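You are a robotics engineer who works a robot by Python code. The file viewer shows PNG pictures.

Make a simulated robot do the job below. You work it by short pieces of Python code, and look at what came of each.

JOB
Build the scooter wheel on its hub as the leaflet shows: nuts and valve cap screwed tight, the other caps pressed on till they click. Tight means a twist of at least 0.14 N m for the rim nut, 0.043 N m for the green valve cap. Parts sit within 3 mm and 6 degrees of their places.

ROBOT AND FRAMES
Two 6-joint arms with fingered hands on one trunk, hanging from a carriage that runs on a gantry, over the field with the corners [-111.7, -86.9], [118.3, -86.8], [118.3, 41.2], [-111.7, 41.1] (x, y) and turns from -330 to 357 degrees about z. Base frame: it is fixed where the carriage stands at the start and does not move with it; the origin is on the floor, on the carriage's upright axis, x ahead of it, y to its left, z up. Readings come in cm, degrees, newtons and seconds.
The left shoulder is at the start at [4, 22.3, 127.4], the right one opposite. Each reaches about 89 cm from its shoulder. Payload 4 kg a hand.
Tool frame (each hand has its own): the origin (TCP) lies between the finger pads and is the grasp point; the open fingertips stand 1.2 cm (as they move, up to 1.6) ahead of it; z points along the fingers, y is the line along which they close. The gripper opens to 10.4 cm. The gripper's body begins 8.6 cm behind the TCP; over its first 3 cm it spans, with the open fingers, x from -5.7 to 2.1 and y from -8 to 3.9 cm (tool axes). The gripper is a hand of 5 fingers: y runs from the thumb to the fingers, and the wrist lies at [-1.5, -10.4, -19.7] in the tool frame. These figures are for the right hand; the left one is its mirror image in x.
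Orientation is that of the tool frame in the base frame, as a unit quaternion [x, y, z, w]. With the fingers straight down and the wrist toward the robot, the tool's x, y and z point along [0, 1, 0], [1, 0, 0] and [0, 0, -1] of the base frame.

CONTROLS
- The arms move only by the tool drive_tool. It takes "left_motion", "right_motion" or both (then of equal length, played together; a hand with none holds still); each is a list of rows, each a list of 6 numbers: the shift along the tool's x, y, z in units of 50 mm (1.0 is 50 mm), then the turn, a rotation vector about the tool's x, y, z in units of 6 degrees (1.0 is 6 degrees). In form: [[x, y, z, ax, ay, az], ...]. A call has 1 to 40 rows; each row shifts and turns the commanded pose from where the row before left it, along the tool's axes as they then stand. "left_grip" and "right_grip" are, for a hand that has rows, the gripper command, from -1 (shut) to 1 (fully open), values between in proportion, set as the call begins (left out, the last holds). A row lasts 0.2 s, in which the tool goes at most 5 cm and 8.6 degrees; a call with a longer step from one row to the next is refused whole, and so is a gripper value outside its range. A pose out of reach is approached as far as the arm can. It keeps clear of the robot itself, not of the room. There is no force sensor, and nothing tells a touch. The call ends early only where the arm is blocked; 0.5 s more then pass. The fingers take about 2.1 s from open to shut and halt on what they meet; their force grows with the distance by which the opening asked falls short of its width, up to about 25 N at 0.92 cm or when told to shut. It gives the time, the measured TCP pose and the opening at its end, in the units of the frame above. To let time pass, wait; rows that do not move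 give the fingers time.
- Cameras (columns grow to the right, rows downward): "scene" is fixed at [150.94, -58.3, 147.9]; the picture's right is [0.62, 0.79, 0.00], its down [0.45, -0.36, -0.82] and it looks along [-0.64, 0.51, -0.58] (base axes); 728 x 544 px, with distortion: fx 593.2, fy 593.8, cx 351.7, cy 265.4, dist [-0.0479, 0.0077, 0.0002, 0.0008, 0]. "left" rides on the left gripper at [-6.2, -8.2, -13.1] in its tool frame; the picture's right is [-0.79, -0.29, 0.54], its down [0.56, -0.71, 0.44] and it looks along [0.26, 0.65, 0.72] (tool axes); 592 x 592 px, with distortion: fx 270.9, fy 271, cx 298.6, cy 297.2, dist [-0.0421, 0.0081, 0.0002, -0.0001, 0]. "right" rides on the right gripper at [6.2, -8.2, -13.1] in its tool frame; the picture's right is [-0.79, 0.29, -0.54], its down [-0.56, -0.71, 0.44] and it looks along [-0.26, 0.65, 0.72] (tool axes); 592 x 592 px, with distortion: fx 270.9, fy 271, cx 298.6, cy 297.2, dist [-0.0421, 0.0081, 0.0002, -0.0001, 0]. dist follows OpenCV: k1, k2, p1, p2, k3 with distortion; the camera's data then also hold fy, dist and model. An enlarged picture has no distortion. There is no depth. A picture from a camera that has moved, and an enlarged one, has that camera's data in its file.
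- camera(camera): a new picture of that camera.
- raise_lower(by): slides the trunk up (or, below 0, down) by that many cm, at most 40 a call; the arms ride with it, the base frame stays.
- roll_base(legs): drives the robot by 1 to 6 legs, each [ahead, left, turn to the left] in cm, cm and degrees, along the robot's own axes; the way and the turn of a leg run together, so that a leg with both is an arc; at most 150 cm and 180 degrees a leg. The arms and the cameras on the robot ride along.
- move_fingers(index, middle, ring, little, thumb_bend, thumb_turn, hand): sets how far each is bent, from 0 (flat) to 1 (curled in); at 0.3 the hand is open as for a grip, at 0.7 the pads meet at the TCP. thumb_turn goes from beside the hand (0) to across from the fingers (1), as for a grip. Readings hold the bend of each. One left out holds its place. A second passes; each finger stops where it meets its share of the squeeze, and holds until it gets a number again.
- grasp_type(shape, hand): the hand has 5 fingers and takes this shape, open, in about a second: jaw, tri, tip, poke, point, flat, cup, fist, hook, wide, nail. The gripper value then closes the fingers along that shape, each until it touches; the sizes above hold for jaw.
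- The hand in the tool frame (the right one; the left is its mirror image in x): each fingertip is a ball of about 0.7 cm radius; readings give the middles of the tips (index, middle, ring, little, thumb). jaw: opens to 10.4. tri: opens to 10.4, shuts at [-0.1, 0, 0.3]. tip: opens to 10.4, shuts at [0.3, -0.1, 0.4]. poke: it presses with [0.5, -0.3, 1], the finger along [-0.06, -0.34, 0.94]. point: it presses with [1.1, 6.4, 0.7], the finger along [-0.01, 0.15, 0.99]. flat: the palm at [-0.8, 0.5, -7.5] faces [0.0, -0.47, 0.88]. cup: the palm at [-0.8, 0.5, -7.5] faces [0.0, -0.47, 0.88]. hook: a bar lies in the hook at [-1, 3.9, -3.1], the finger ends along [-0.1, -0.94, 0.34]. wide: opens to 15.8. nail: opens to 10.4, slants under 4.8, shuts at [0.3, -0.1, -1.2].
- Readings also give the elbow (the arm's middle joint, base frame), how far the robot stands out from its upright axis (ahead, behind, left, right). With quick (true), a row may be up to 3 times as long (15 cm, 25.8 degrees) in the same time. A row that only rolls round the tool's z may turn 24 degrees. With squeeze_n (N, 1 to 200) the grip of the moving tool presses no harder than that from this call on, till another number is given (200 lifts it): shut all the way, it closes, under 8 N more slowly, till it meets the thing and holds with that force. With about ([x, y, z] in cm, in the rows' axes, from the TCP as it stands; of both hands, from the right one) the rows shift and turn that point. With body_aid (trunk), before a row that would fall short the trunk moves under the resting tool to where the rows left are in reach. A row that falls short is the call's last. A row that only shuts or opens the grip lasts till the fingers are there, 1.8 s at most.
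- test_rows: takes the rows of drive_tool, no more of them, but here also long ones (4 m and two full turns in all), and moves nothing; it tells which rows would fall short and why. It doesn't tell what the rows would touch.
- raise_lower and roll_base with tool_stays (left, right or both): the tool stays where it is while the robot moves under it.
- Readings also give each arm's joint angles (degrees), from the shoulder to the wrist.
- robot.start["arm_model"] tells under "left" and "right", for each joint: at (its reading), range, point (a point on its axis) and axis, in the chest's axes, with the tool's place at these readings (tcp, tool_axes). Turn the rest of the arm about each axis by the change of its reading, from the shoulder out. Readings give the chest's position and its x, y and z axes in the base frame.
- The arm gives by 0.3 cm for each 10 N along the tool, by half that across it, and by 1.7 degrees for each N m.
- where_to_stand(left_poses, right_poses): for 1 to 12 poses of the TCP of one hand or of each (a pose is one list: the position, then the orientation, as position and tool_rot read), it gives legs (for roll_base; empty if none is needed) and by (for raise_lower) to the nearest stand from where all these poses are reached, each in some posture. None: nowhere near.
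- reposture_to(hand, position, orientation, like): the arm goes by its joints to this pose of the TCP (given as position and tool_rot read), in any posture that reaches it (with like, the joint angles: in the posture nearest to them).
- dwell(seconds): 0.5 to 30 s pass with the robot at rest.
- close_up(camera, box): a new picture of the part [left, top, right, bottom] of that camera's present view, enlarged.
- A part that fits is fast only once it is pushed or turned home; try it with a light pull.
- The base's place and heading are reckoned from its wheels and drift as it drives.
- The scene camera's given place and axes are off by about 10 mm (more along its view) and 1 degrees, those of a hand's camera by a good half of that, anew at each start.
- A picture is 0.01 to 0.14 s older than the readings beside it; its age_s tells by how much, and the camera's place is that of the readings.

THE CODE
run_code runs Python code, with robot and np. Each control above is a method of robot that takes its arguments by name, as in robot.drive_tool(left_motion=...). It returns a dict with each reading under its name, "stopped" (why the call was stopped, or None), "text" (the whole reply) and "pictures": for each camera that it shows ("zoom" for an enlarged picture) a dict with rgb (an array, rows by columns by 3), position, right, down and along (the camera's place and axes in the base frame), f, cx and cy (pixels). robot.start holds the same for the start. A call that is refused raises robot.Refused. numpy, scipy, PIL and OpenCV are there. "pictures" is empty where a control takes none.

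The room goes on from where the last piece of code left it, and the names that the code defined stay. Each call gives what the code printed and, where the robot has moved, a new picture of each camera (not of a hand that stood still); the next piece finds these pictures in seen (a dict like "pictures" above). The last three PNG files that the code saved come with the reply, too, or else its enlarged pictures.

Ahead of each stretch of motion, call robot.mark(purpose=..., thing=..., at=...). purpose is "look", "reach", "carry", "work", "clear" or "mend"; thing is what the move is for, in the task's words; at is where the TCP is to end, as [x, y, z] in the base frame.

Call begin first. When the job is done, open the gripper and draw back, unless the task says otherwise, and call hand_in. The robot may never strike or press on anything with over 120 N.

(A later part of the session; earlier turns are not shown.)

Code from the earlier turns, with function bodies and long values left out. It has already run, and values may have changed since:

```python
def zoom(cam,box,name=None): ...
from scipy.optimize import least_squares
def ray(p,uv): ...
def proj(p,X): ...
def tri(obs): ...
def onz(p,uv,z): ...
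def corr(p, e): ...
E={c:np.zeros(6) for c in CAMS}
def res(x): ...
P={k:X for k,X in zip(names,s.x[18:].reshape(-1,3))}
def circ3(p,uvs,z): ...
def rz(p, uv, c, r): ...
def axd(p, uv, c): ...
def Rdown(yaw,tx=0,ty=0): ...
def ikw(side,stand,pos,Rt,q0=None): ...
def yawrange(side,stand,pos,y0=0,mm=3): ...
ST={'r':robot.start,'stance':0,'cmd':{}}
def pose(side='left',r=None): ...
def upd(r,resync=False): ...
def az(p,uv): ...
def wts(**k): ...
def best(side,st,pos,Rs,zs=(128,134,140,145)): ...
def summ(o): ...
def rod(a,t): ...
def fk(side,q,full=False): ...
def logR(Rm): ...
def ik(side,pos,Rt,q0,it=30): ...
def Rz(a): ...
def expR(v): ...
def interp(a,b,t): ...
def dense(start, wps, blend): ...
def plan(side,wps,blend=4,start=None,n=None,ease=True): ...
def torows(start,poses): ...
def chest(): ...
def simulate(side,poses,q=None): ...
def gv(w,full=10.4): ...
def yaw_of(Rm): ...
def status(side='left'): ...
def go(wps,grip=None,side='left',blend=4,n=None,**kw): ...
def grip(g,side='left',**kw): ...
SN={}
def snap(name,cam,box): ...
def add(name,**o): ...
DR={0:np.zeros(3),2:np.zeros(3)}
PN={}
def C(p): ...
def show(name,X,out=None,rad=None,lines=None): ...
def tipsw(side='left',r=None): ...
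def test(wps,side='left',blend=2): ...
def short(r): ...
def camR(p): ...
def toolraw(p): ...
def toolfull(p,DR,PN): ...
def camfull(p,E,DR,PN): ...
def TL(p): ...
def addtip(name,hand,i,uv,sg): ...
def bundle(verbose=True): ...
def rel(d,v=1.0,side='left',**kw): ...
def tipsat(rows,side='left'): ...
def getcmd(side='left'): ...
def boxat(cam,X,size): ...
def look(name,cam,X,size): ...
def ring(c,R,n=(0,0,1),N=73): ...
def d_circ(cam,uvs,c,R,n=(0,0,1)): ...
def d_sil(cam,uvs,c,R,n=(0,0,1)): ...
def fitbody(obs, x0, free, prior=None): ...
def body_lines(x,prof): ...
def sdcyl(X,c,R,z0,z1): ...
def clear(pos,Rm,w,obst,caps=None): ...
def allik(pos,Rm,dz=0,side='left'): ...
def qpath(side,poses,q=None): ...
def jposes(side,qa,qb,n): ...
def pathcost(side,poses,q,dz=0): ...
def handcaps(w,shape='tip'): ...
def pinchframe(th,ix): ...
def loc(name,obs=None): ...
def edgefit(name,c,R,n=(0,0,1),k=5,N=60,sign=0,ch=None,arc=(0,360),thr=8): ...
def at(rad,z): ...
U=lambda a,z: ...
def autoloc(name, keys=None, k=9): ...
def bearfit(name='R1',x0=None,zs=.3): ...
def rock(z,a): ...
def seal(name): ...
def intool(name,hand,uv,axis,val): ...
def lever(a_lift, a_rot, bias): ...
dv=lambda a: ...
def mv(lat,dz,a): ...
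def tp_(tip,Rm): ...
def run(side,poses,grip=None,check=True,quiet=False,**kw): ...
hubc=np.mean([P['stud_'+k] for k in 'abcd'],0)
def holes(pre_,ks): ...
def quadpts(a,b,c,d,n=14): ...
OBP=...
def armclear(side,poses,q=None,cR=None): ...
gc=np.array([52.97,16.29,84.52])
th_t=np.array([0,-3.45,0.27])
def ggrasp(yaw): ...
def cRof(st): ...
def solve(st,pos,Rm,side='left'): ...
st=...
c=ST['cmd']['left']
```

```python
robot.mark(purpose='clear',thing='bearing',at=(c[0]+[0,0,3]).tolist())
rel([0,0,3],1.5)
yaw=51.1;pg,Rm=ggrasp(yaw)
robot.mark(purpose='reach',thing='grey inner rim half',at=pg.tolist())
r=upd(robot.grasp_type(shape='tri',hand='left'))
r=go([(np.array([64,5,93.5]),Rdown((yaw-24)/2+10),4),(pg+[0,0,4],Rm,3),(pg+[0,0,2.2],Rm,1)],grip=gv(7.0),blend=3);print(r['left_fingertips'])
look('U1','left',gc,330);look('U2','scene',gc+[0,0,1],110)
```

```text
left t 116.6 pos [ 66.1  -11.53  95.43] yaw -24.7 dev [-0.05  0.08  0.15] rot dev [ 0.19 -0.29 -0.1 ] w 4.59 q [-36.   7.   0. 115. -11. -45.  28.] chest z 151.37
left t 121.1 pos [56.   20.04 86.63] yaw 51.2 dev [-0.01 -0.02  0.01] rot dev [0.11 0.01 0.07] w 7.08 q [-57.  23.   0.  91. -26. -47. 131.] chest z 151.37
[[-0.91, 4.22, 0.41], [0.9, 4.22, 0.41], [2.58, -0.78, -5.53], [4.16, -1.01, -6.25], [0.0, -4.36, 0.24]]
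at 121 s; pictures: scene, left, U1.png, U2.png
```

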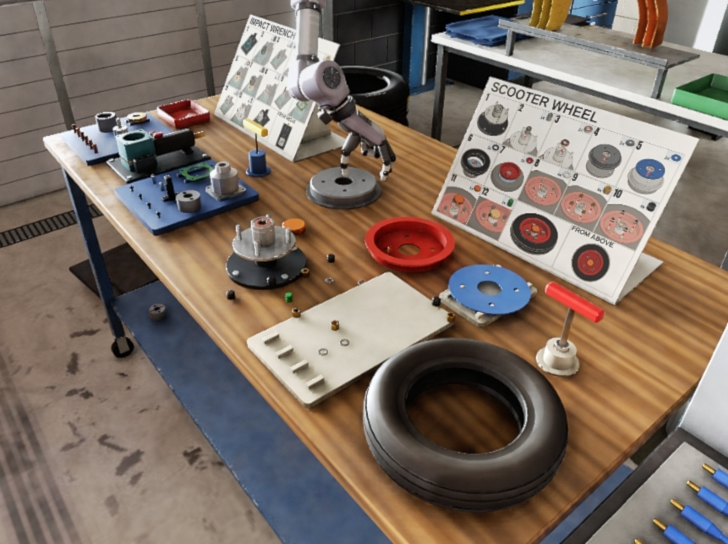

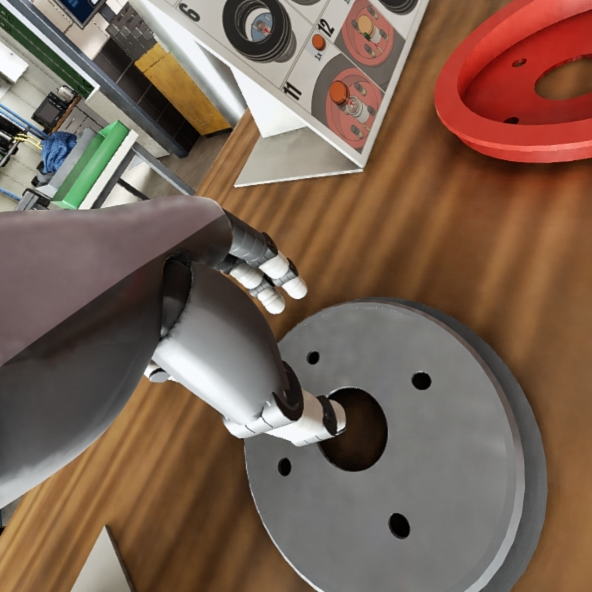

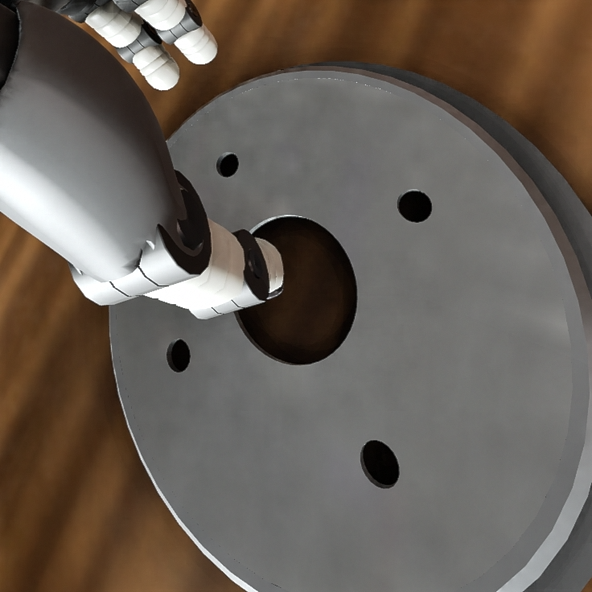

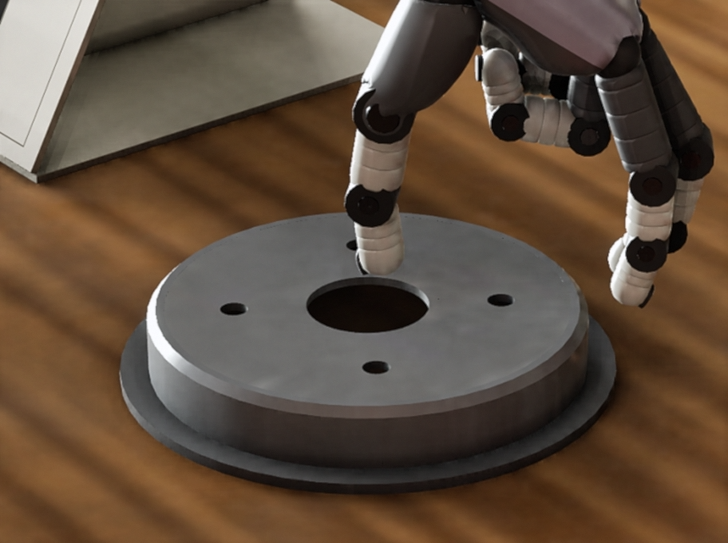

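```python
add('U1',g2=(227,164),g3=(415,205),g4=(380,464),g1=(178,355));add('U2',g4=(233,308),g3=(375,367),g2=(500,300))
addtip('U2','U1',4,(381,251),4);addtip('U2','U1',0,(631,285),4)
bundle(False);gc,rr,aa,ga=holes('g','1234');print(gc,rr,ga)
tp,tR=TL('U1');off=tp-ST['cmd']['left'][0];print('off',off)
pg,Rm=ggrasp(yaw)
r=go([(pg-off+[0,0,0.8],Rm,1),(pg-off,Rm,0.5)],blend=0.2)
r=grip(-1,squeeze_n=25)
look('U3','scene',gc+[0,0,1],110)
```

```text
E {'scene': array([-0.22,  0.22,  2.77,  0.03,  0.1 , -0.07]), 'left': array([-0.38,  0.62,  0.48, -0.1 ,  0.16, -0.69]), 'right': array([ 0.16,  0.25, -0.15, -0.19, -0.18,  0.42])} DR {0: array([-0.03, -0.17,  0.07])} cost 77.7
PN [(('left', 86.1), array([-0.06, -0.05,  0.  , -0.02,  0.  ,  0.  ])), (('left', 89.7), array([ 0.01,  0.02,  0.05, -0.01, -0.01,  0.02])), (('left', 99.7), array([-0.08, -0.05, -0.04, -0.02, -0.  , -0.02])), (('left', 109.5), array([ 0.08,  0.01,  0.03, -0.03, -0.05, -0.05])), (('left', 121.1), array([-0.01, -0.03, -0.06, -0.01, -0.  , -0.  ])), (('right', 0), array([-0.  , -0.  ,  0.  ,  0.02,  0.01, -0.01]))]
stud_a [ 64.56 -16.47  90.57] [0.4 0.5 0.7 3.  1.1 1.  0.1 0.6 0.9 0.3 0.4 0.5 0.4 0.2 0.8 0.7]
bear [ 70.1  -10.24  83.87] [1.5 3.4 1. ]
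tips [[-5.0, -0.0], [-2.0, -8.0], [0.0, 18.0], [-1.0, -1.0], [2.0, -4.0], [1.0, -2.0], [3.0, -1.0], [2.0, 0.0], [3.0, -0.0], [-1.0, -2.0], [-2.0, -3.0], [4.0, -6.0], [-3.0, -1.0], [-1.0, -1.0]]
[52.99 16.35 84.57] [4.59 4.6  4.59 4.6 ] 56.01936078167937
off [-0.03  0.01 -0.07]
left t 122.4 pos [55.89 20.31 84.31] yaw 51.2 dev [-0.16  0.2  -0.22] rot dev [0.11 0.01 0.07] w 7.08 q [-54.  21.   0.  85. -28. -44. 131.] chest z 151.37
left t 123.9 pos [55.88 20.3  84.27] yaw 51.2 dev [-0.17  0.19 -0.26] rot dev [0.11 0.01 0.07] w 4.87 q [-54.  21.   0.  85. -28. -44. 131.] chest z 151.37
tips [[-0.78, 3.1, 0.39], [1.05, 2.92, 0.34], [2.64, -0.67, -5.68], [4.15, -0.88, -6.33], [-0.03, -3.26, 0.31]]
at 124 s; pictures: scene, left, U3.png
```

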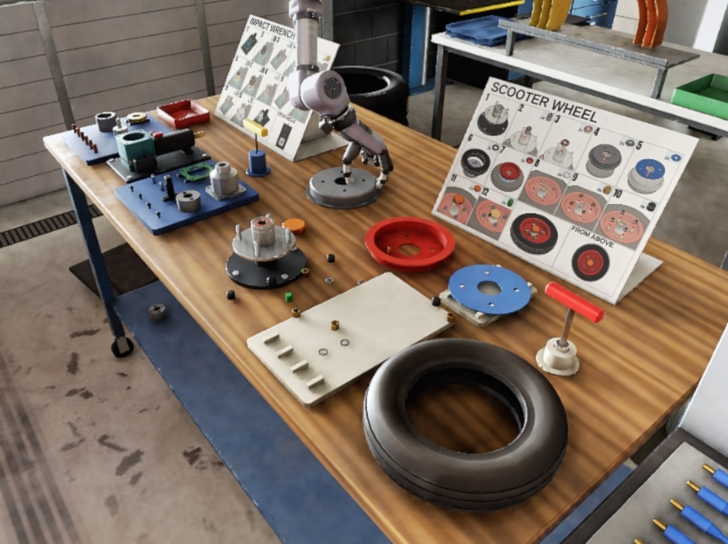

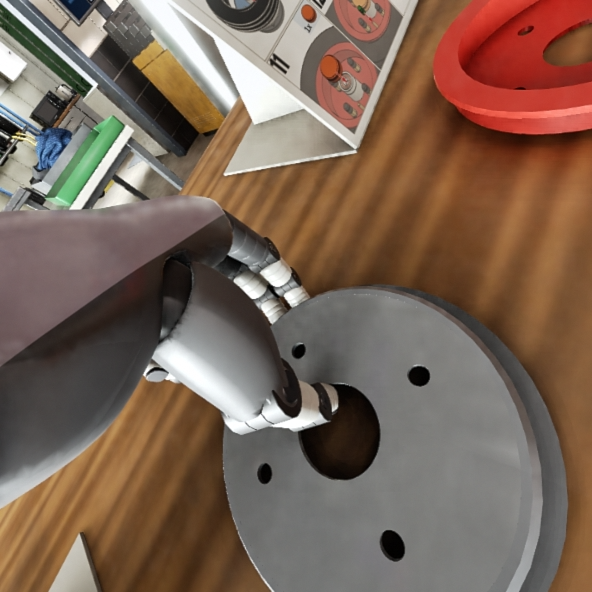

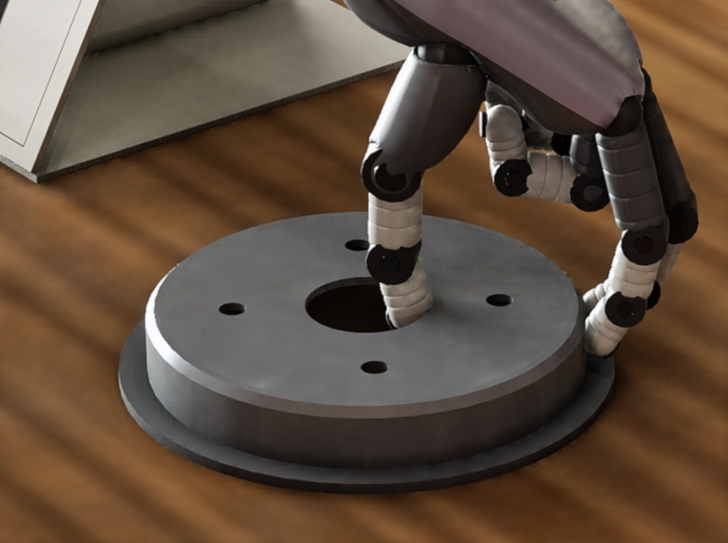

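```python
robot.mark(purpose='carry',thing='grey inner rim half onto the studs',at=[71.1,-9.8,93])
r=rel([0,0,3],1.0);print(r['left_fingertips'])
look('U1','left',gc+[0,0,3],330);look('U2','scene',gc+[0,0,2.5],110)
```

```text
left t 125.4 pos [56.16 20.04 87.38] yaw 51.1 dev [ 0.11 -0.07 -0.15] rot dev [ 0.22 -0.03 -0.04] w 4.26 q [-59.  24.   0.  93. -25. -48. 131.] chest z 151.37
[[-0.73, 2.98, 0.36], [1.05, 2.92, 0.34], [2.72, -0.51, -6.59], [4.37, -0.64, -7.13], [-0.03, -3.26, 0.31]]
at 125 s; pictures: scene, left, U1.png, U2.png
```

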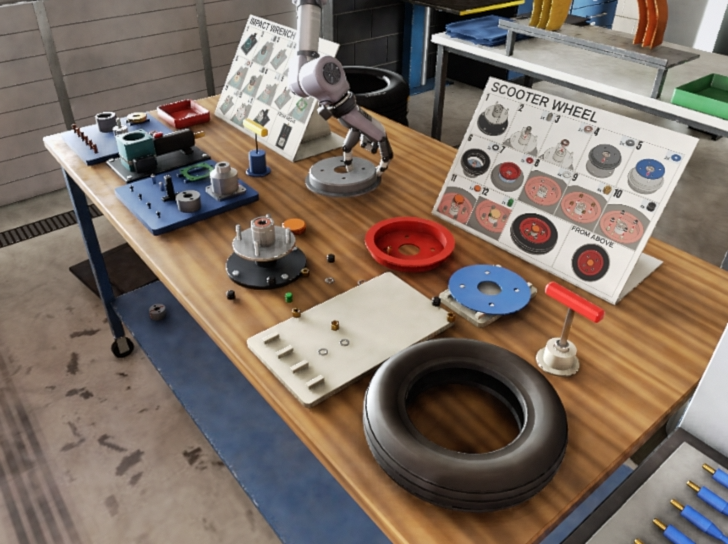

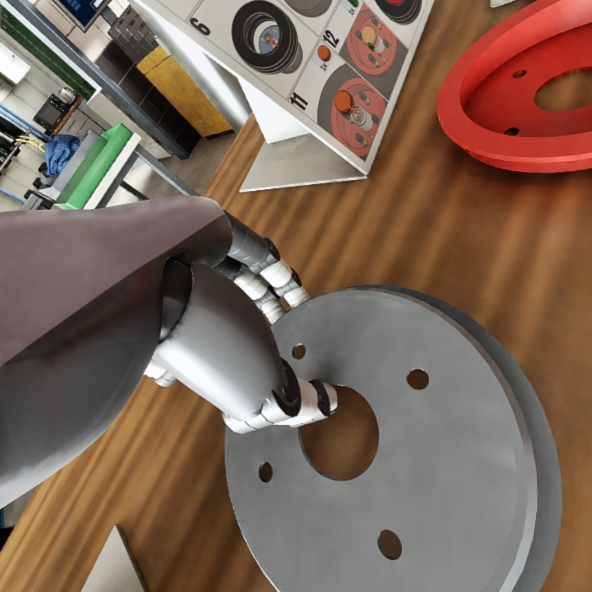

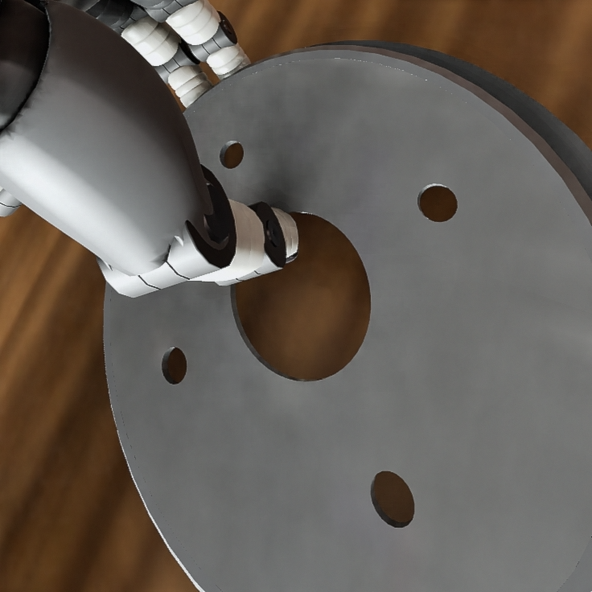

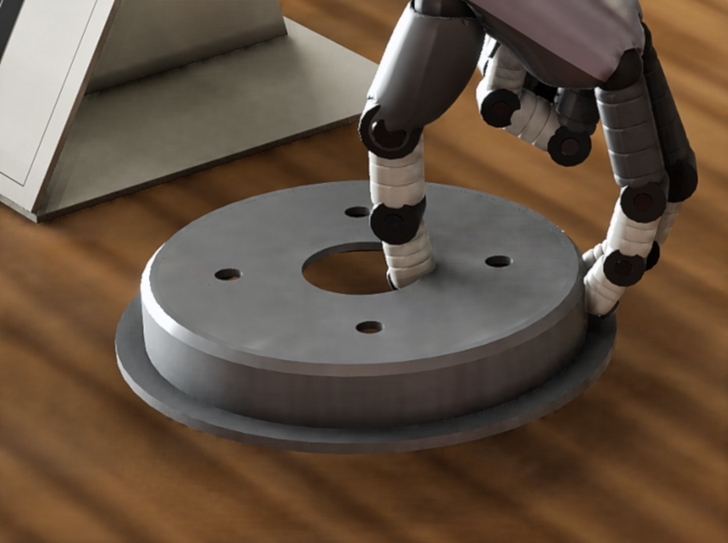

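```python
RH=4.58
def discR(x): return expR(np.radians([x[3],x[4],0]))@Rz(x[5])
def discpts(x): return np.array([x[:3]+discR(x)@(RH*dv(45+90*k)) for k in range(4)])
def fitdisc(obs,x0,extra=None):
    # obs: (pic,{k:(u,v)}) with hole k at 45+90k deg in the disc
    cams={o[0]:C(SN[o[0]]) for o in obs+(extra or [])}
    def res(x):
        Q=discpts(x);r=[]
        for nm,d in obs:
            for k,uv in d.items(): r+=list(proj(cams[nm],Q[k])[0]-uv)
        for nm,h,R_,uvs in extra or []:
            n=discR(x)[:,2];r+=d_circ(cams[nm],np.array(uvs,float),x[:3]+n*h,R_,n)
        return np.array(r)
    s=least_squares(res,np.array(x0,float),loss='soft_l1',f_scale=2);print('disc',np.round(s.x,2),'res',np.round(s.fun,1));return s.x
def inhand(x,name):
    tp,tR=TL(name);return tR.T@(x[:3]-tp),tR.T@discR(x)
def tool_for(H,pos,Rm): Rt=Rm@H[1].T;return np.array(pos)-Rt@H[0],Rt
ob={0:(231,154),3:(437,202),2:(392,498),1:(174,365)}
xh=fitdisc([('U1',ob)],list(gc+[0,0,3])+[0,0,11]);H=inhand(xh,'U1')
fitdisc([('U1',ob),('U2',{2:(228,274),3:(370,326),0:(499,261),1:(358,211)})],xh)
print('thumb in disc',H[1].T@(np.array(r['left_fingertips'][4])-H[0]),'fingers',[H[1].T@(np.array(r['left_fingertips'][i])-H[0]) for i in (0,1)])
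hubc=np.mean([P['stud_'+k] for k in 'abcd'],0);hz=np.array([hubc[0],hubc[1],0])
c=ST['cmd']['left'];T1=tool_for(H,hz+[0,0,95.3],Rz(6));mid=tool_for(H,[61.5,1,95],Rz(9))
wps=[mid+(2.5,),T1+(2.5,)];ps=plan('left',wps,4);print(pathcost('left',ps,ST['r']['left_joint angles'])[0],armclear('left',ps),[np.round(p[0]+p[1]@H[0],1) for p in ps])
```

```text
disc [52.94 16.32 87.45  0.99 -1.86  9.98] res [ 0.  -0.  -0.1  0.   0.1  0.  -0.  -0. ]
disc [52.93 16.31 87.44  0.84 -1.76 10.  ] res [ 0.4  0.4  0.1  0.3  0.3  0.6  0.3  0.3  1.7 -0.2  0.6  0.2  0.1 -0.7  0.7  0.2]
thumb in disc [ 1.28  1.09 -0.16] fingers [array([ 6.4 ,  4.65, -0.84]), array([ 5.19,  5.95, -0.79])]
111.55298616427022 {'leaf1': 17.6, 'leaf2': 12.2, 'yellow': 12.6, 'silver': 20.6, 'T': 41.8, 'low': 93.6} [array([53.5, 15.3, 88. ]), array([54.6, 13.3, 89. ]), array([55.7, 11.3, 90. ]), array([56.9,  9.3, 91. ]), array([58. ,  7.3, 91.9]), array([59.1,  5.3, 92.9]), array([60.2,  3.3, 93.8]), array([61.3,  1.2, 94.5]), array([62.3, -1. , 95. ]), array([63.3, -3.2, 95.1]), array([64.3, -5.4, 95.1]), array([65.3, -7.7, 95.2]), array([66.3, -9.9, 95.2]), array([ 67.3, -12.1,  95.3]), array([ 67.8, -13.2,  95.3])]
at 125 s; pictures: none, as the robot has not moved
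```

```python
paz=40.5+6;ax=np.cross([0,0,1],dv(paz+180))
Rdisc=expR(ax*np.radians(9))@Rz(6);print(Rdisc[:,2])
T2=tool_for(H,hz+[0,0,93.2],Rdisc)
r=go([mid+(2.5,),T1+(2.5,),T2+(0.9,4)],blend=2);print(r['left_fingertips'])
look('U1','left',hz+[0,0,93],330);look('U2','scene',hz+[0,0,91],120);look('U3','left',hz+[0,0,92.3],110)
```

```text
[-0.11 -0.11  0.99]
left t 129.3 pos [71.05 -9.66 93.85] yaw 47.3 dev [-0.08 -0.03  0.05] rot dev [-0.05 -0.17  0.05] w 4.26 q [-16.  -2.   0.  95. -42. -82.  95.] chest z 151.37
[[-0.73, 2.98, 0.36], [1.05, 2.92, 0.34], [2.72, -0.51, -6.59], [4.37, -0.64, -7.13], [-0.03, -3.26, 0.31]]
at 129 s; pictures: scene, left, U1.png, U2.png, U3.png
```

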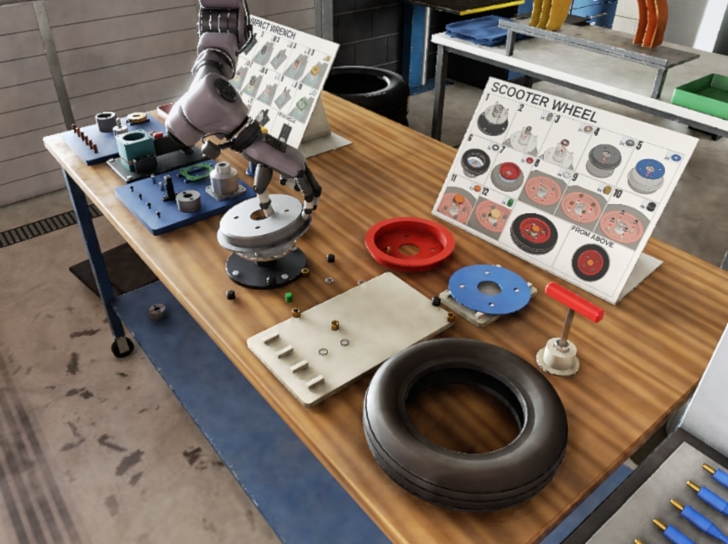

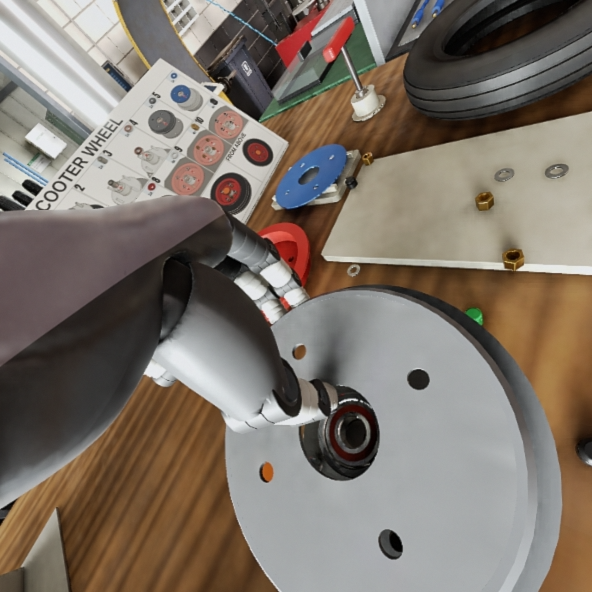

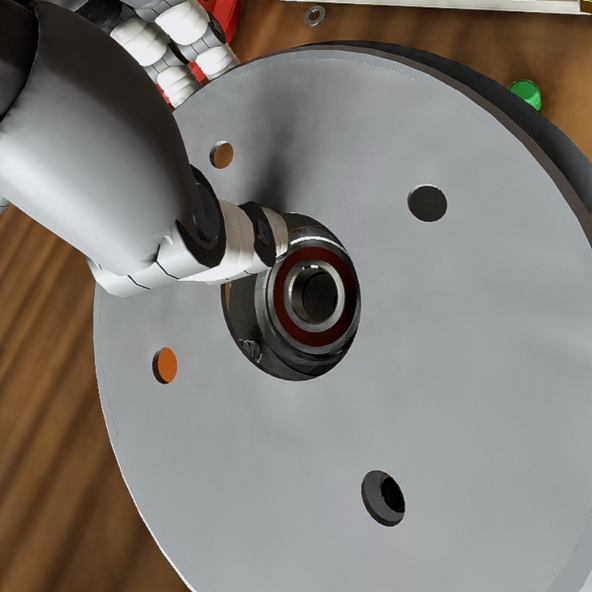

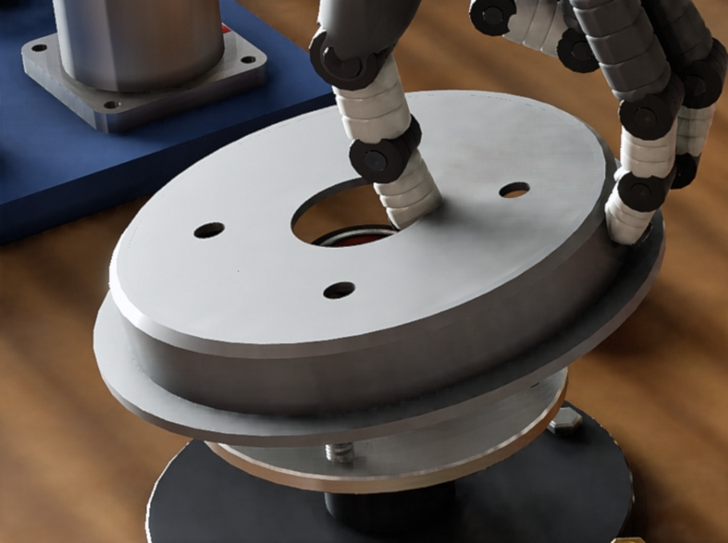

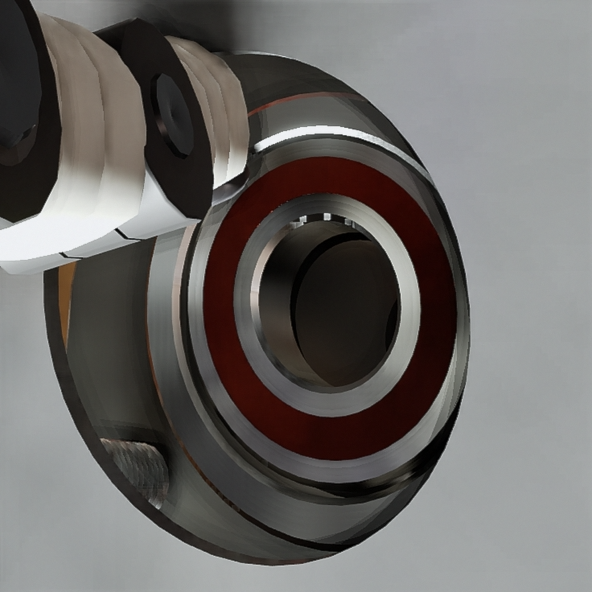

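```python
def fitboth(hand,obs,x0,land=(),circs=(),extra=()):
    key=SN[hand]['key']
    def res(v):
        x=v[:6];pn={key:v[6:]};cam=lambda nm: camfull(SN[nm],E,DR,pn);Q=discpts(x);r=[]
        for nm,d in obs:
            cm=cam(nm)
            for k,uv in d.items(): r+=list(proj(cm,Q[k])[0]-uv)
        for nm,h,R_,uvs in extra:
            n=discR(x)[:,2];r+=d_circ(cam(nm),np.array(uvs,float),x[:3]+n*h,R_,n)
        for nm,X,uv in land: r+=list(proj(cam(nm),X)[0]-uv)
        for nm,c_,R_,uvs in circs: r+=list(np.array(d_circ(cam(nm),np.array(uvs,float),np.array(c_),R_))/1.5)
        return np.r_[r,v[6:]/np.array([.07]*3+[.12]*3)]
    s=least_squares(res,np.r_[x0,np.zeros(6)],loss='soft_l1',f_scale=2);PN[key]=s.x[6:]
    print('disc',np.round(s.x[:6],2),'off',s.x[:2]-hubc[:2],'pn',s.x[6:],'res',np.round(s.fun[:-6],1));return s.x[:6]
sp=[(203,310),(215,230),(255,178),(320,157),(390,178),(440,230),(457,310),(440,390),(390,445),(330,460),(265,438),(220,385)]
xd=fitboth('U1',[('U1',{0:(221,154),3:(427,202),2:(383,498),1:(164,365)}),('U2',{2:(209,230),3:(339,290),0:(514,190)})],list(hz+[0,0,93.2])+[6,-6,6],
  land=[('U1',P['wash2'],(315,16))],circs=[('U3',hz+[0,0,91.57],1.35,sp)])
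H=inhand(xd,'U1');print(discR(xd)[:,2],TL('U1')[0]-ST['cmd']['left'][0])
ls=[ring(xd[:3],2.1,discR(xd)[:,2]),ring(xd[:3]-0.3*discR(xd)[:,2],2.1,discR(xd)[:,2]),ring(hz+[0,0,91.57],1.35),ring(hz+[0,0,91.58],2.0)]
show('U3',[],lines=ls);show('U2',[],lines=ls)
```

```text
disc [ 67.66 -13.2   93.14   6.46  -6.35   6.1 ] off [-0.14  0.05] pn [-0.02 -0.02 -0.12  0.01 -0.05 -0.04] res [ 0.3 -0.1  1.   0.   0.3  1.  -0.1  0.4  2.1  0.1  0.8 -0.5  0.7 -0.2  0.  -0.5 -0.4  1.5  1.6 -0.4  0.2  3.2  1.   0.9  0.5  0.2  1.2  1.5]
[-0.11 -0.11  0.99] [-0.16  0.1  -0.06]
at 129 s; pictures: U3.png, U2.png
```

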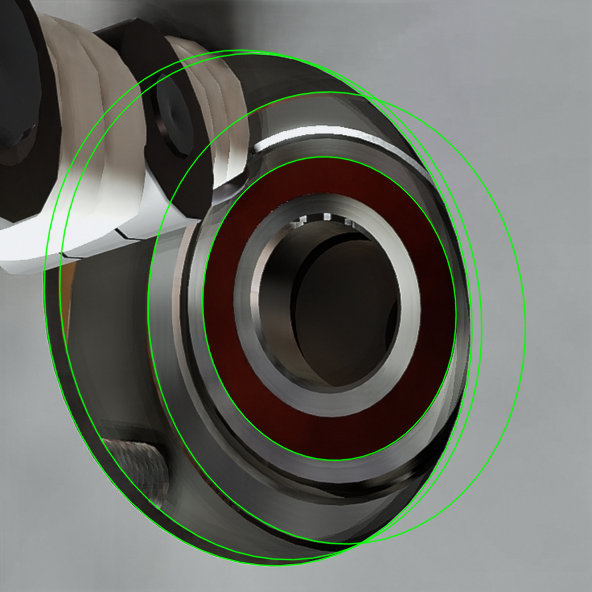

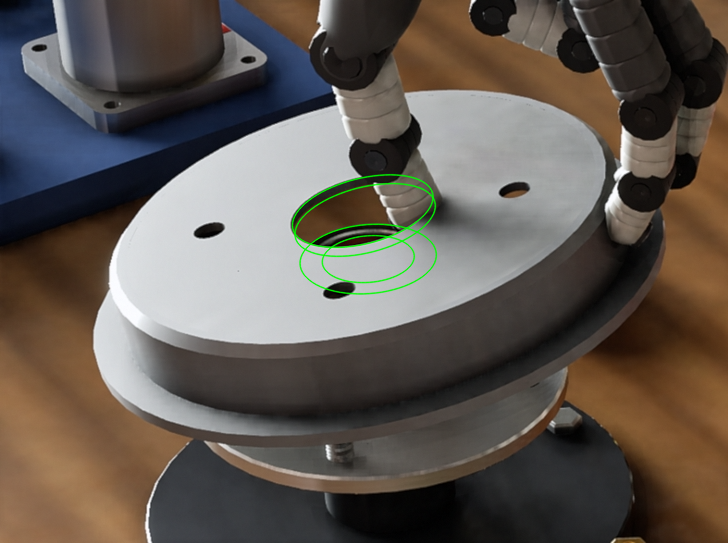

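```python
def moveobj(x,xt_pos,Rt,side='left'):
    # tool command that takes the held thing from its measured pose to the wanted one
    c=ST['cmd'][side];dR=Rt@discR(x).T;return np.array(xt_pos)+dR@(c[0]-x[:3]),dR@c[1]
Rd2=expR(ax*np.radians(11.5))@Rz(6);n_=Rd2[:,2]
top=hz+0.25*np.array([n_[0],n_[1],0])+0.02*dv(paz+180)
a=moveobj(xd,top+[0,0,92.75],Rd2);b=moveobj(xd,top+[0,0,92.22],Rd2)
r=go([a+(0.3,2),b+(0.2,)],blend=0.05);print(r['left_fingertips'])
look('U1','left',hz+[0,0,93],330);look('U2','scene',hz+[0,0,91],120);look('U3','left',hz+[0,0,92.3],110)
```

```text
left t 130.4 pos [71.17 -9.75 93.1 ] yaw 47.3 dev [-0.03  0.01  0.  ] rot dev [-0.05 -0.1   0.18] w 4.26 q [-15.  -3.   0.  92. -46. -80.  98.] chest z 151.37
[[-0.73, 2.98, 0.36], [1.05, 2.92, 0.34], [2.72, -0.51, -6.59], [4.37, -0.64, -7.13], [-0.03, -3.26, 0.31]]
at 130 s; pictures: scene, left, U1.png, U2.png, U3.png
```

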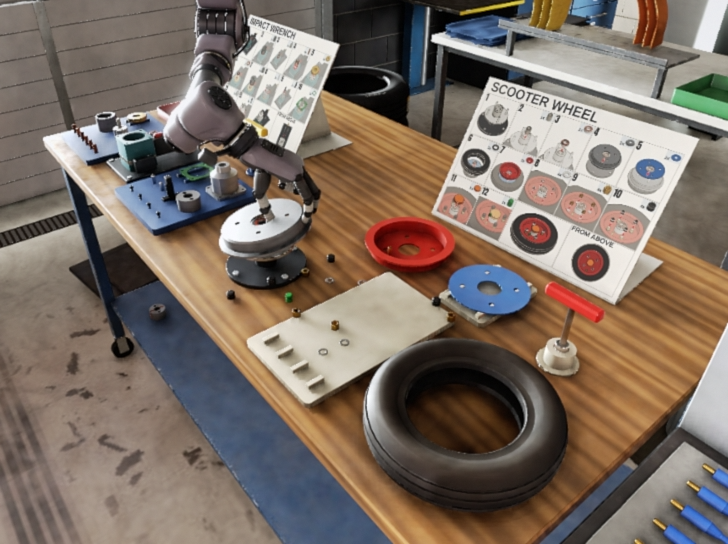

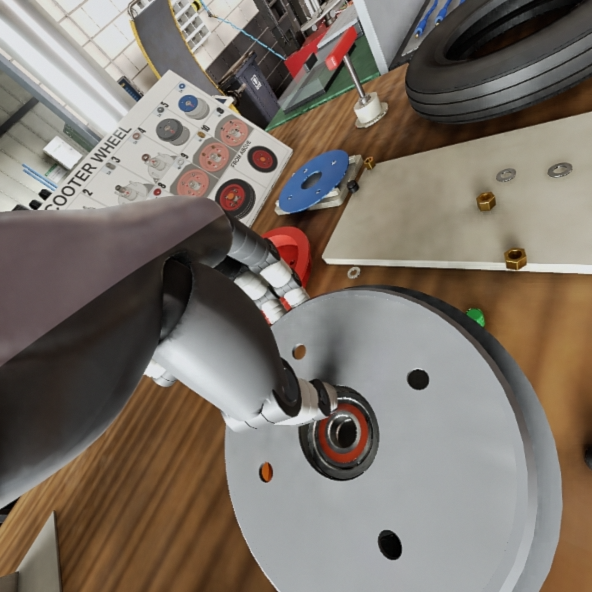

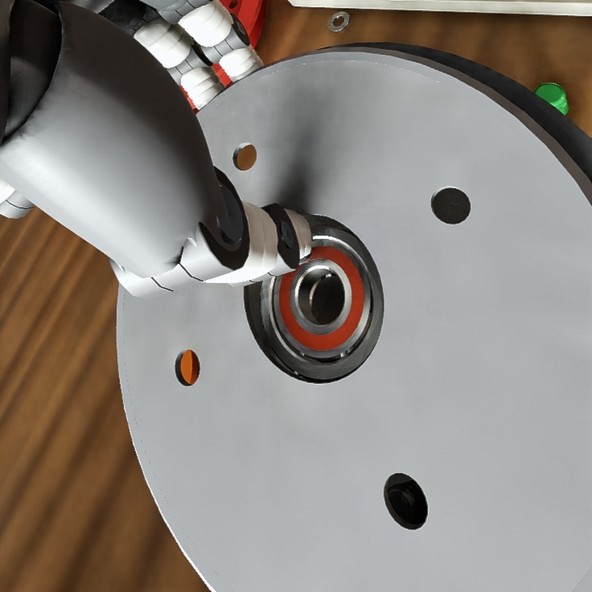

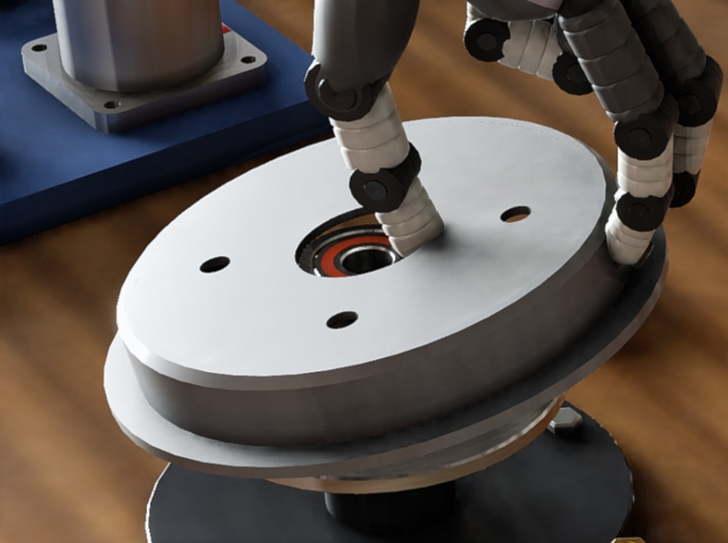

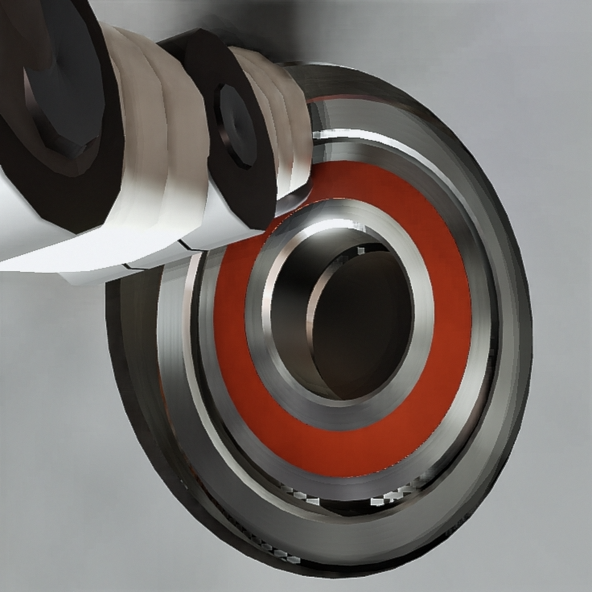

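```python
import inspect
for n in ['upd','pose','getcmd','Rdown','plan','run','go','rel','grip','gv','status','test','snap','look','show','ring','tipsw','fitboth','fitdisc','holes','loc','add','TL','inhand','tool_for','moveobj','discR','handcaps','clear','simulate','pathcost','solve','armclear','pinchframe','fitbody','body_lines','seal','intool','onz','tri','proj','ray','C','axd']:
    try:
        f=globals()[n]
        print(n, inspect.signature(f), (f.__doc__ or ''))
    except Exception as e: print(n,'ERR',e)
status()
import time
```

```text
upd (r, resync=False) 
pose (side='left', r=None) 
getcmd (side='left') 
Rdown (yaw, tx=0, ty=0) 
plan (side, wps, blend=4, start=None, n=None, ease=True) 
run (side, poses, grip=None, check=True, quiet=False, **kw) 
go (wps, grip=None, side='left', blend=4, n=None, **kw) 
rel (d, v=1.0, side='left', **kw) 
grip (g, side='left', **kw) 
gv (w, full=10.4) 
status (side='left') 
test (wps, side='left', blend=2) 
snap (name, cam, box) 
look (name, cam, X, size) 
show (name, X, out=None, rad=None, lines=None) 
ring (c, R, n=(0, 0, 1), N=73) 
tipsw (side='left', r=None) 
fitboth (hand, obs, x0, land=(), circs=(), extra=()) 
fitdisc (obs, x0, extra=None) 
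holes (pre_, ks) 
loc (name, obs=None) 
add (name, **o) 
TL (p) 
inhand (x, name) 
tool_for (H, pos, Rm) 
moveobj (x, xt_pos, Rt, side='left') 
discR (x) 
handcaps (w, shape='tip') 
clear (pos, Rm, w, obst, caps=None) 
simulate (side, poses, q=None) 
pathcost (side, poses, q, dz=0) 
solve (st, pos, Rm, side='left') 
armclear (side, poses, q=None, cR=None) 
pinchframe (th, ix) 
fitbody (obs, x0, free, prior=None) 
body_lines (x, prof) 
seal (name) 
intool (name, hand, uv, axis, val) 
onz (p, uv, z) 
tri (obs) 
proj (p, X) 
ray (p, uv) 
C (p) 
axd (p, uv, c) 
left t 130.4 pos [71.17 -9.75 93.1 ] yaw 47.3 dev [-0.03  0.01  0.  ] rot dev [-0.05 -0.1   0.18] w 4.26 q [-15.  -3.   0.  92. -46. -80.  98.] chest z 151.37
at 130 s; pictures: none, as the robot has not moved
```

```python
look('k0s','scene',np.array([67.8,-13.25,90]),34)
look('k0l','left',np.array([67.8,-13.25,91]),24)
p=robot.camera(camera='scene')
from PIL import Image
Image.fromarray(p['pictures']['scene']['rgb']).save('full.png')
print(tipsw())
print(ST['r']['text'][:3000])
```

```text
[array([73.74, -8.03, 93.03]), array([72.39, -6.88, 93.07]), array([68.44, -8.83, 99.64]), array([ 67.11,  -7.85, 100.19]), array([ 69.01, -12.13,  92.47])]
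clock: 130.4
left_position: [71.17, -9.75, 93.1]
left_tool_rot: [0.363, 0.93, 0.049, 0.012]
left_grip_width: 4.26
left_shape: tri
left_bend: [0.53, 0.53, 1.0, 1.0, 0.57, 1.0]
left_fingertips: [[-0.73, 2.98, 0.36], [1.05, 2.92, 0.34], [2.72, -0.51, -6.59], [4.37, -0.64, -7.13], [-0.03, -3.26, 0.31]]
left_joint angles: [-15.1, -2.7, 0.0, 92.0, -46.2, -80.1, 97.5]
left_elbow: [36.03, -1.0, 117.58]
right_position: [39.36, -70.02, 142.92]
right_tool_rot: [0.912, 0.411, 0.0, 0.001]
right_grip_width: 10.36
right_shape: jaw
right_bend: [0.3, 0.3, 0.3, 0.3, 0.3, 0.98]
right_fingertips: [[1.08, 5.79, 0.23], [-1.07, 5.9, 0.41], [-3.08, 5.89, 0.01], [-5.42, 5.52, -1.75], [0.0, -5.88, 0.2]]
right_joint angles: [-6.8, 144.9, 0.0, 139.3, 71.2, -25.9, 84.8]
right_elbow: [3.93, -56.2, 178.98]
left joints allow a turn about the tool's z of: [220.0, -60.0]
trunk travel left (down, up): [-68.7, 11.3]
robot x, y, heading: [24.14, -18.29, -41.2]
stands out: [53.6, 9.4, 43.6, 49.8]
chest position: [23.95, -18.09, 151.37]
chest axes: [[0.75, -0.6614, -0.0001], [0.6614, 0.75, -0.0001], [0.0002, 0.0, 1.0]]
at 130 s; pictures: k0s.png, k0l.png, full.png
```

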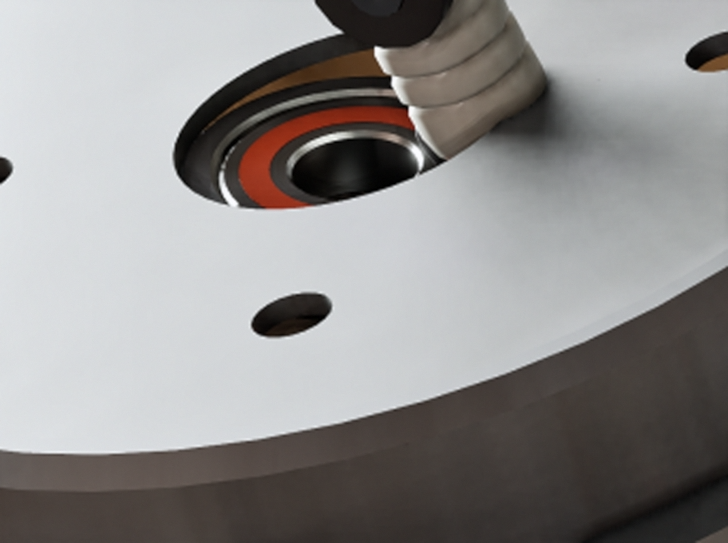

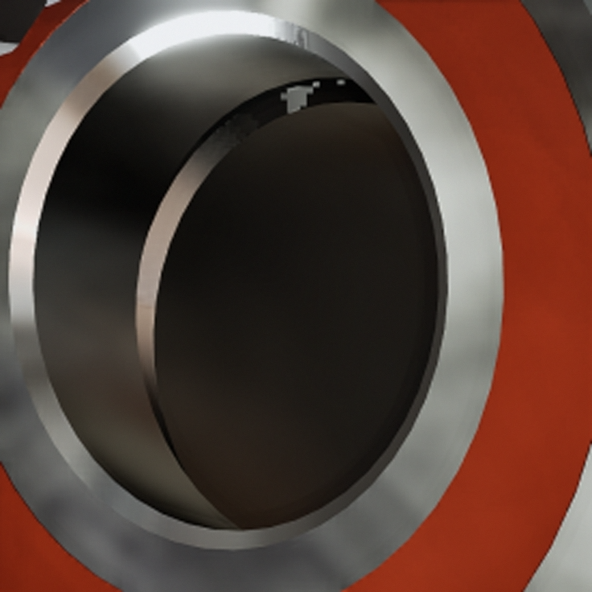

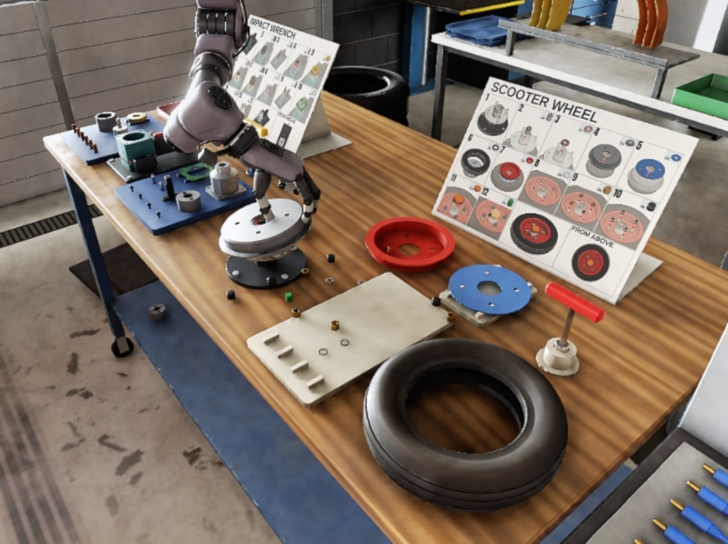

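```python
Image.fromarray(robot.start['pictures']['scene']['rgb']).save('start.png')
look('k0s','scene',np.array([67.8,-13.25,90]),130)
look('k0l','left',np.array([67.8,-13.25,91]),260)
```

```text
at 130 s; pictures: start.png, k0s.png, k0l.png
```

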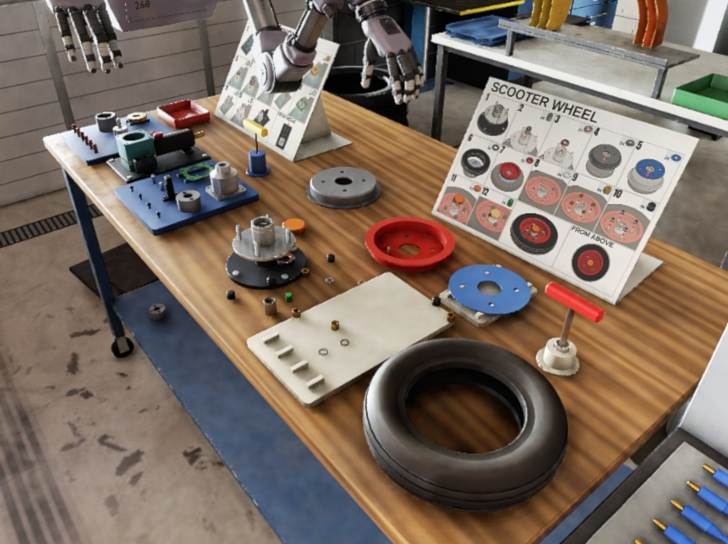

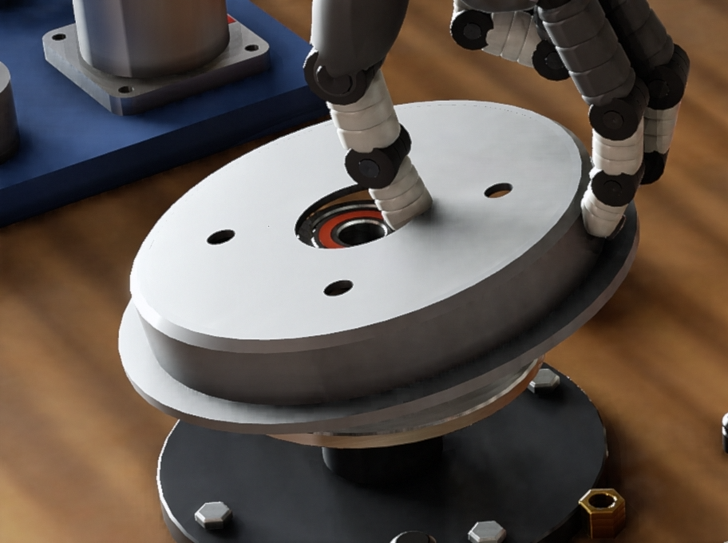

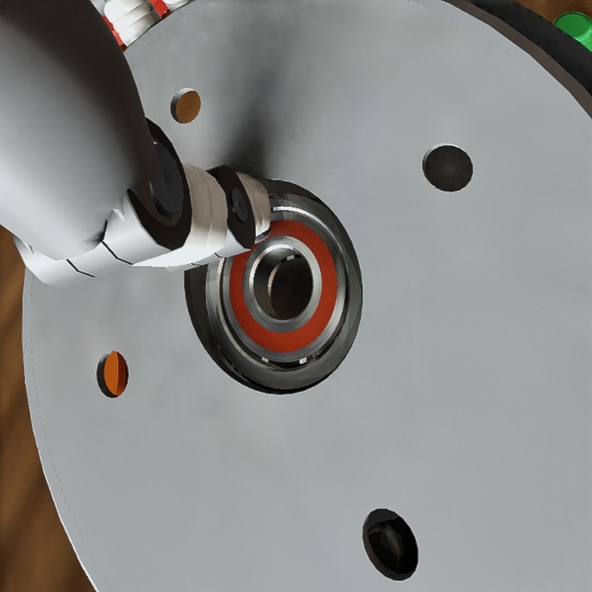

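```python
robot.mark(purpose='clear',thing='grey inner rim half',at=[71.2,-9.7,94.6])
r=grip(gv(6.0))
rel([0,0,1.5],0.8)
status()
look('k1s','scene',np.array([67.8,-13.25,90]),130)
look('k1l','left',np.array([67.8,-13.25,91]),300)
```

```text
left t 131.9 pos [71.2  -9.73 93.  ] yaw 47.2 dev [-0.    0.03 -0.1 ] rot dev [-0.16 -0.06  0.07] w 6.23 q [-15.  -3.   0.  92. -46. -80.  98.] chest z 151.37
tips [[-0.87, 3.63, 0.36], [1.05, 3.72, 0.46], [2.58, -0.68, -5.56], [4.23, -0.92, -6.3], [0.06, -4.05, 0.27]]
left t 132.7 pos [71.19 -9.89 94.57] yaw 47.2 dev [-0.01 -0.13 -0.03] rot dev [-0.16 -0.06  0.07] w 5.96 q [-15.  -3.   0.  95. -46. -82.  95.] chest z 151.37
left t 132.7 pos [71.19 -9.89 94.57] yaw 47.2 dev [-0.01 -0.13 -0.03] rot dev [-0.16 -0.06  0.07] w 5.96 q [-15.  -3.   0.  95. -46. -82.  95.] chest z 151.37
at 133 s; pictures: scene, left, k1s.png, k1l.png
```

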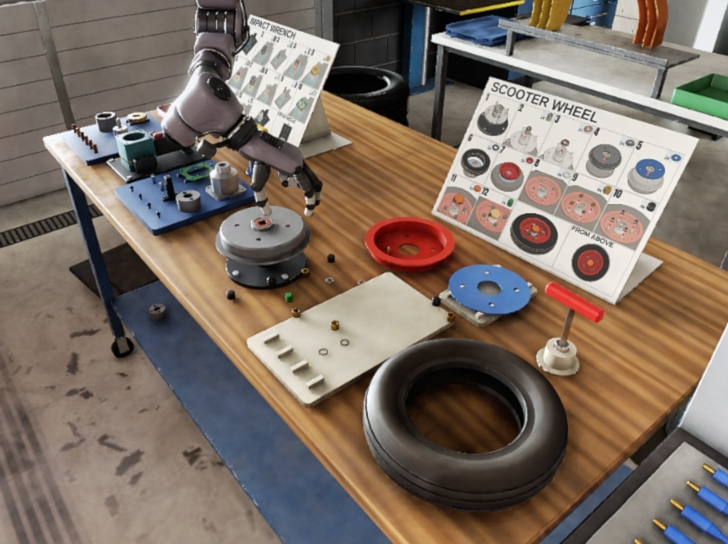

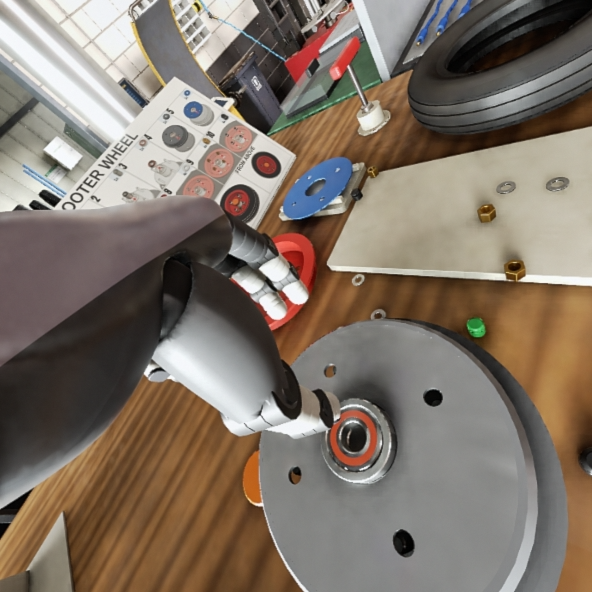

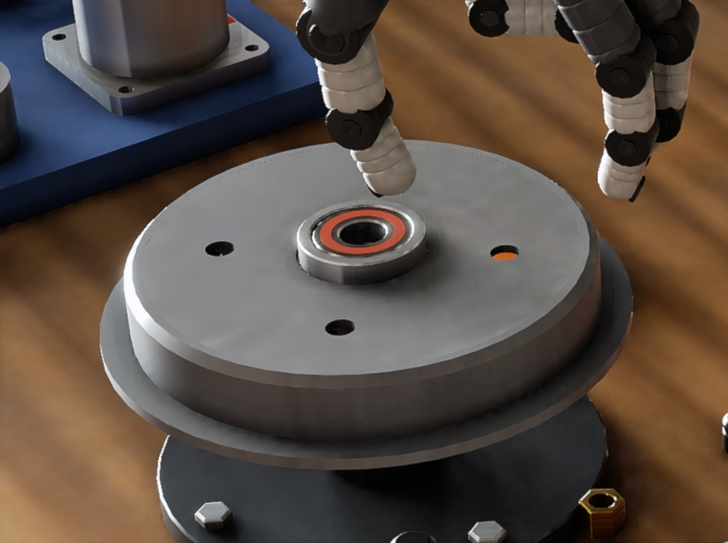

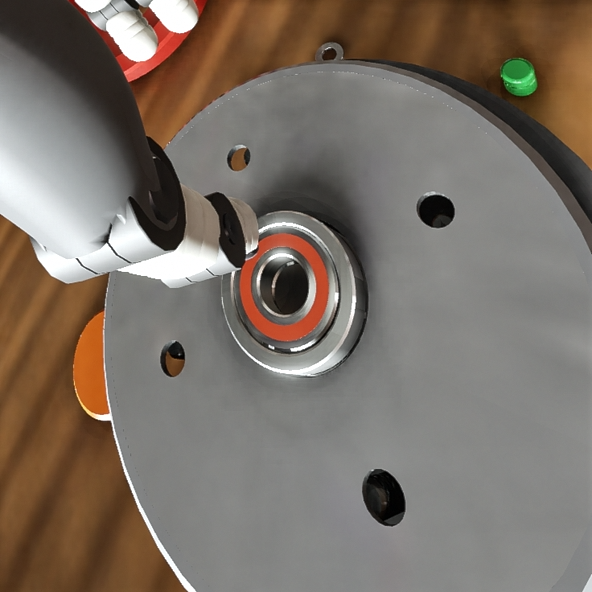

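```python
print(hubc,hz)
for uv in [(219,248),(339.5,327.5),(504.5,253)]:
    X=onz(C(SN['k1s']) if False else SN['k1s'],uv,90.85); d=X[:2]-np.array([67.8,-13.25]); print(X,np.hypot(*d),np.degrees(np.arctan2(d[1],d[0])))
for uv in [(219,248),(339.5,327.5),(504.5,253)]:
    X=onz(C(SN['k1s']),uv,90.85); d=X[:2]-np.array([67.8,-13.25]); print(X,np.hypot(*d),np.degrees(np.arctan2(d[1],d[0])))
for uv in [(238.5,157.5),(435.5,210),(383.5,497.5),(173,359)]:
    X=onz(C(SN['k1l']),uv,90.85); d=X[:2]-np.array([67.8,-13.25]); print(X,np.hypot(*d),np.degrees(np.arctan2(d[1],d[0])))
print(SN['k1s'].keys())
```

```text
[ 67.79 -13.25  90.56] [ 67.79 -13.25   0.  ]
[ 63.83 -16.89  90.85] 5.382876806773082 -137.4594401840189
[ 70.55 -16.27  90.85] 4.087100110820828 -47.69857653981018
[69.97 -9.6  90.85] 4.241884517832879 59.25150997721113
[ 64.79 -16.85  90.85] 4.690574118334413 -129.95848029946123
[ 71.29 -16.25  90.85] 4.60006418795838 -40.68003849656823
[70.71 -9.77 90.85] 4.533957373858583 50.04096790124459
[70.7  -9.72 90.85] 4.5675735896622545 50.53805251564773
[ 71.28 -16.24  90.85] 4.591718631598725 -40.6404791207942
[ 64.8  -16.84  90.85] 4.680026528321819 -129.87891795103434
[ 64.2  -10.36  90.85] 4.618359970526252 141.29000178473277
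dict_keys(['position', 'right', 'down', 'along', 'f', 'cx', 'cy', 'age_s', 'rgb', 'cam', 'stance', 'key', 'r', '_R'])
at 133 s; pictures: none, as the robot has not moved
```

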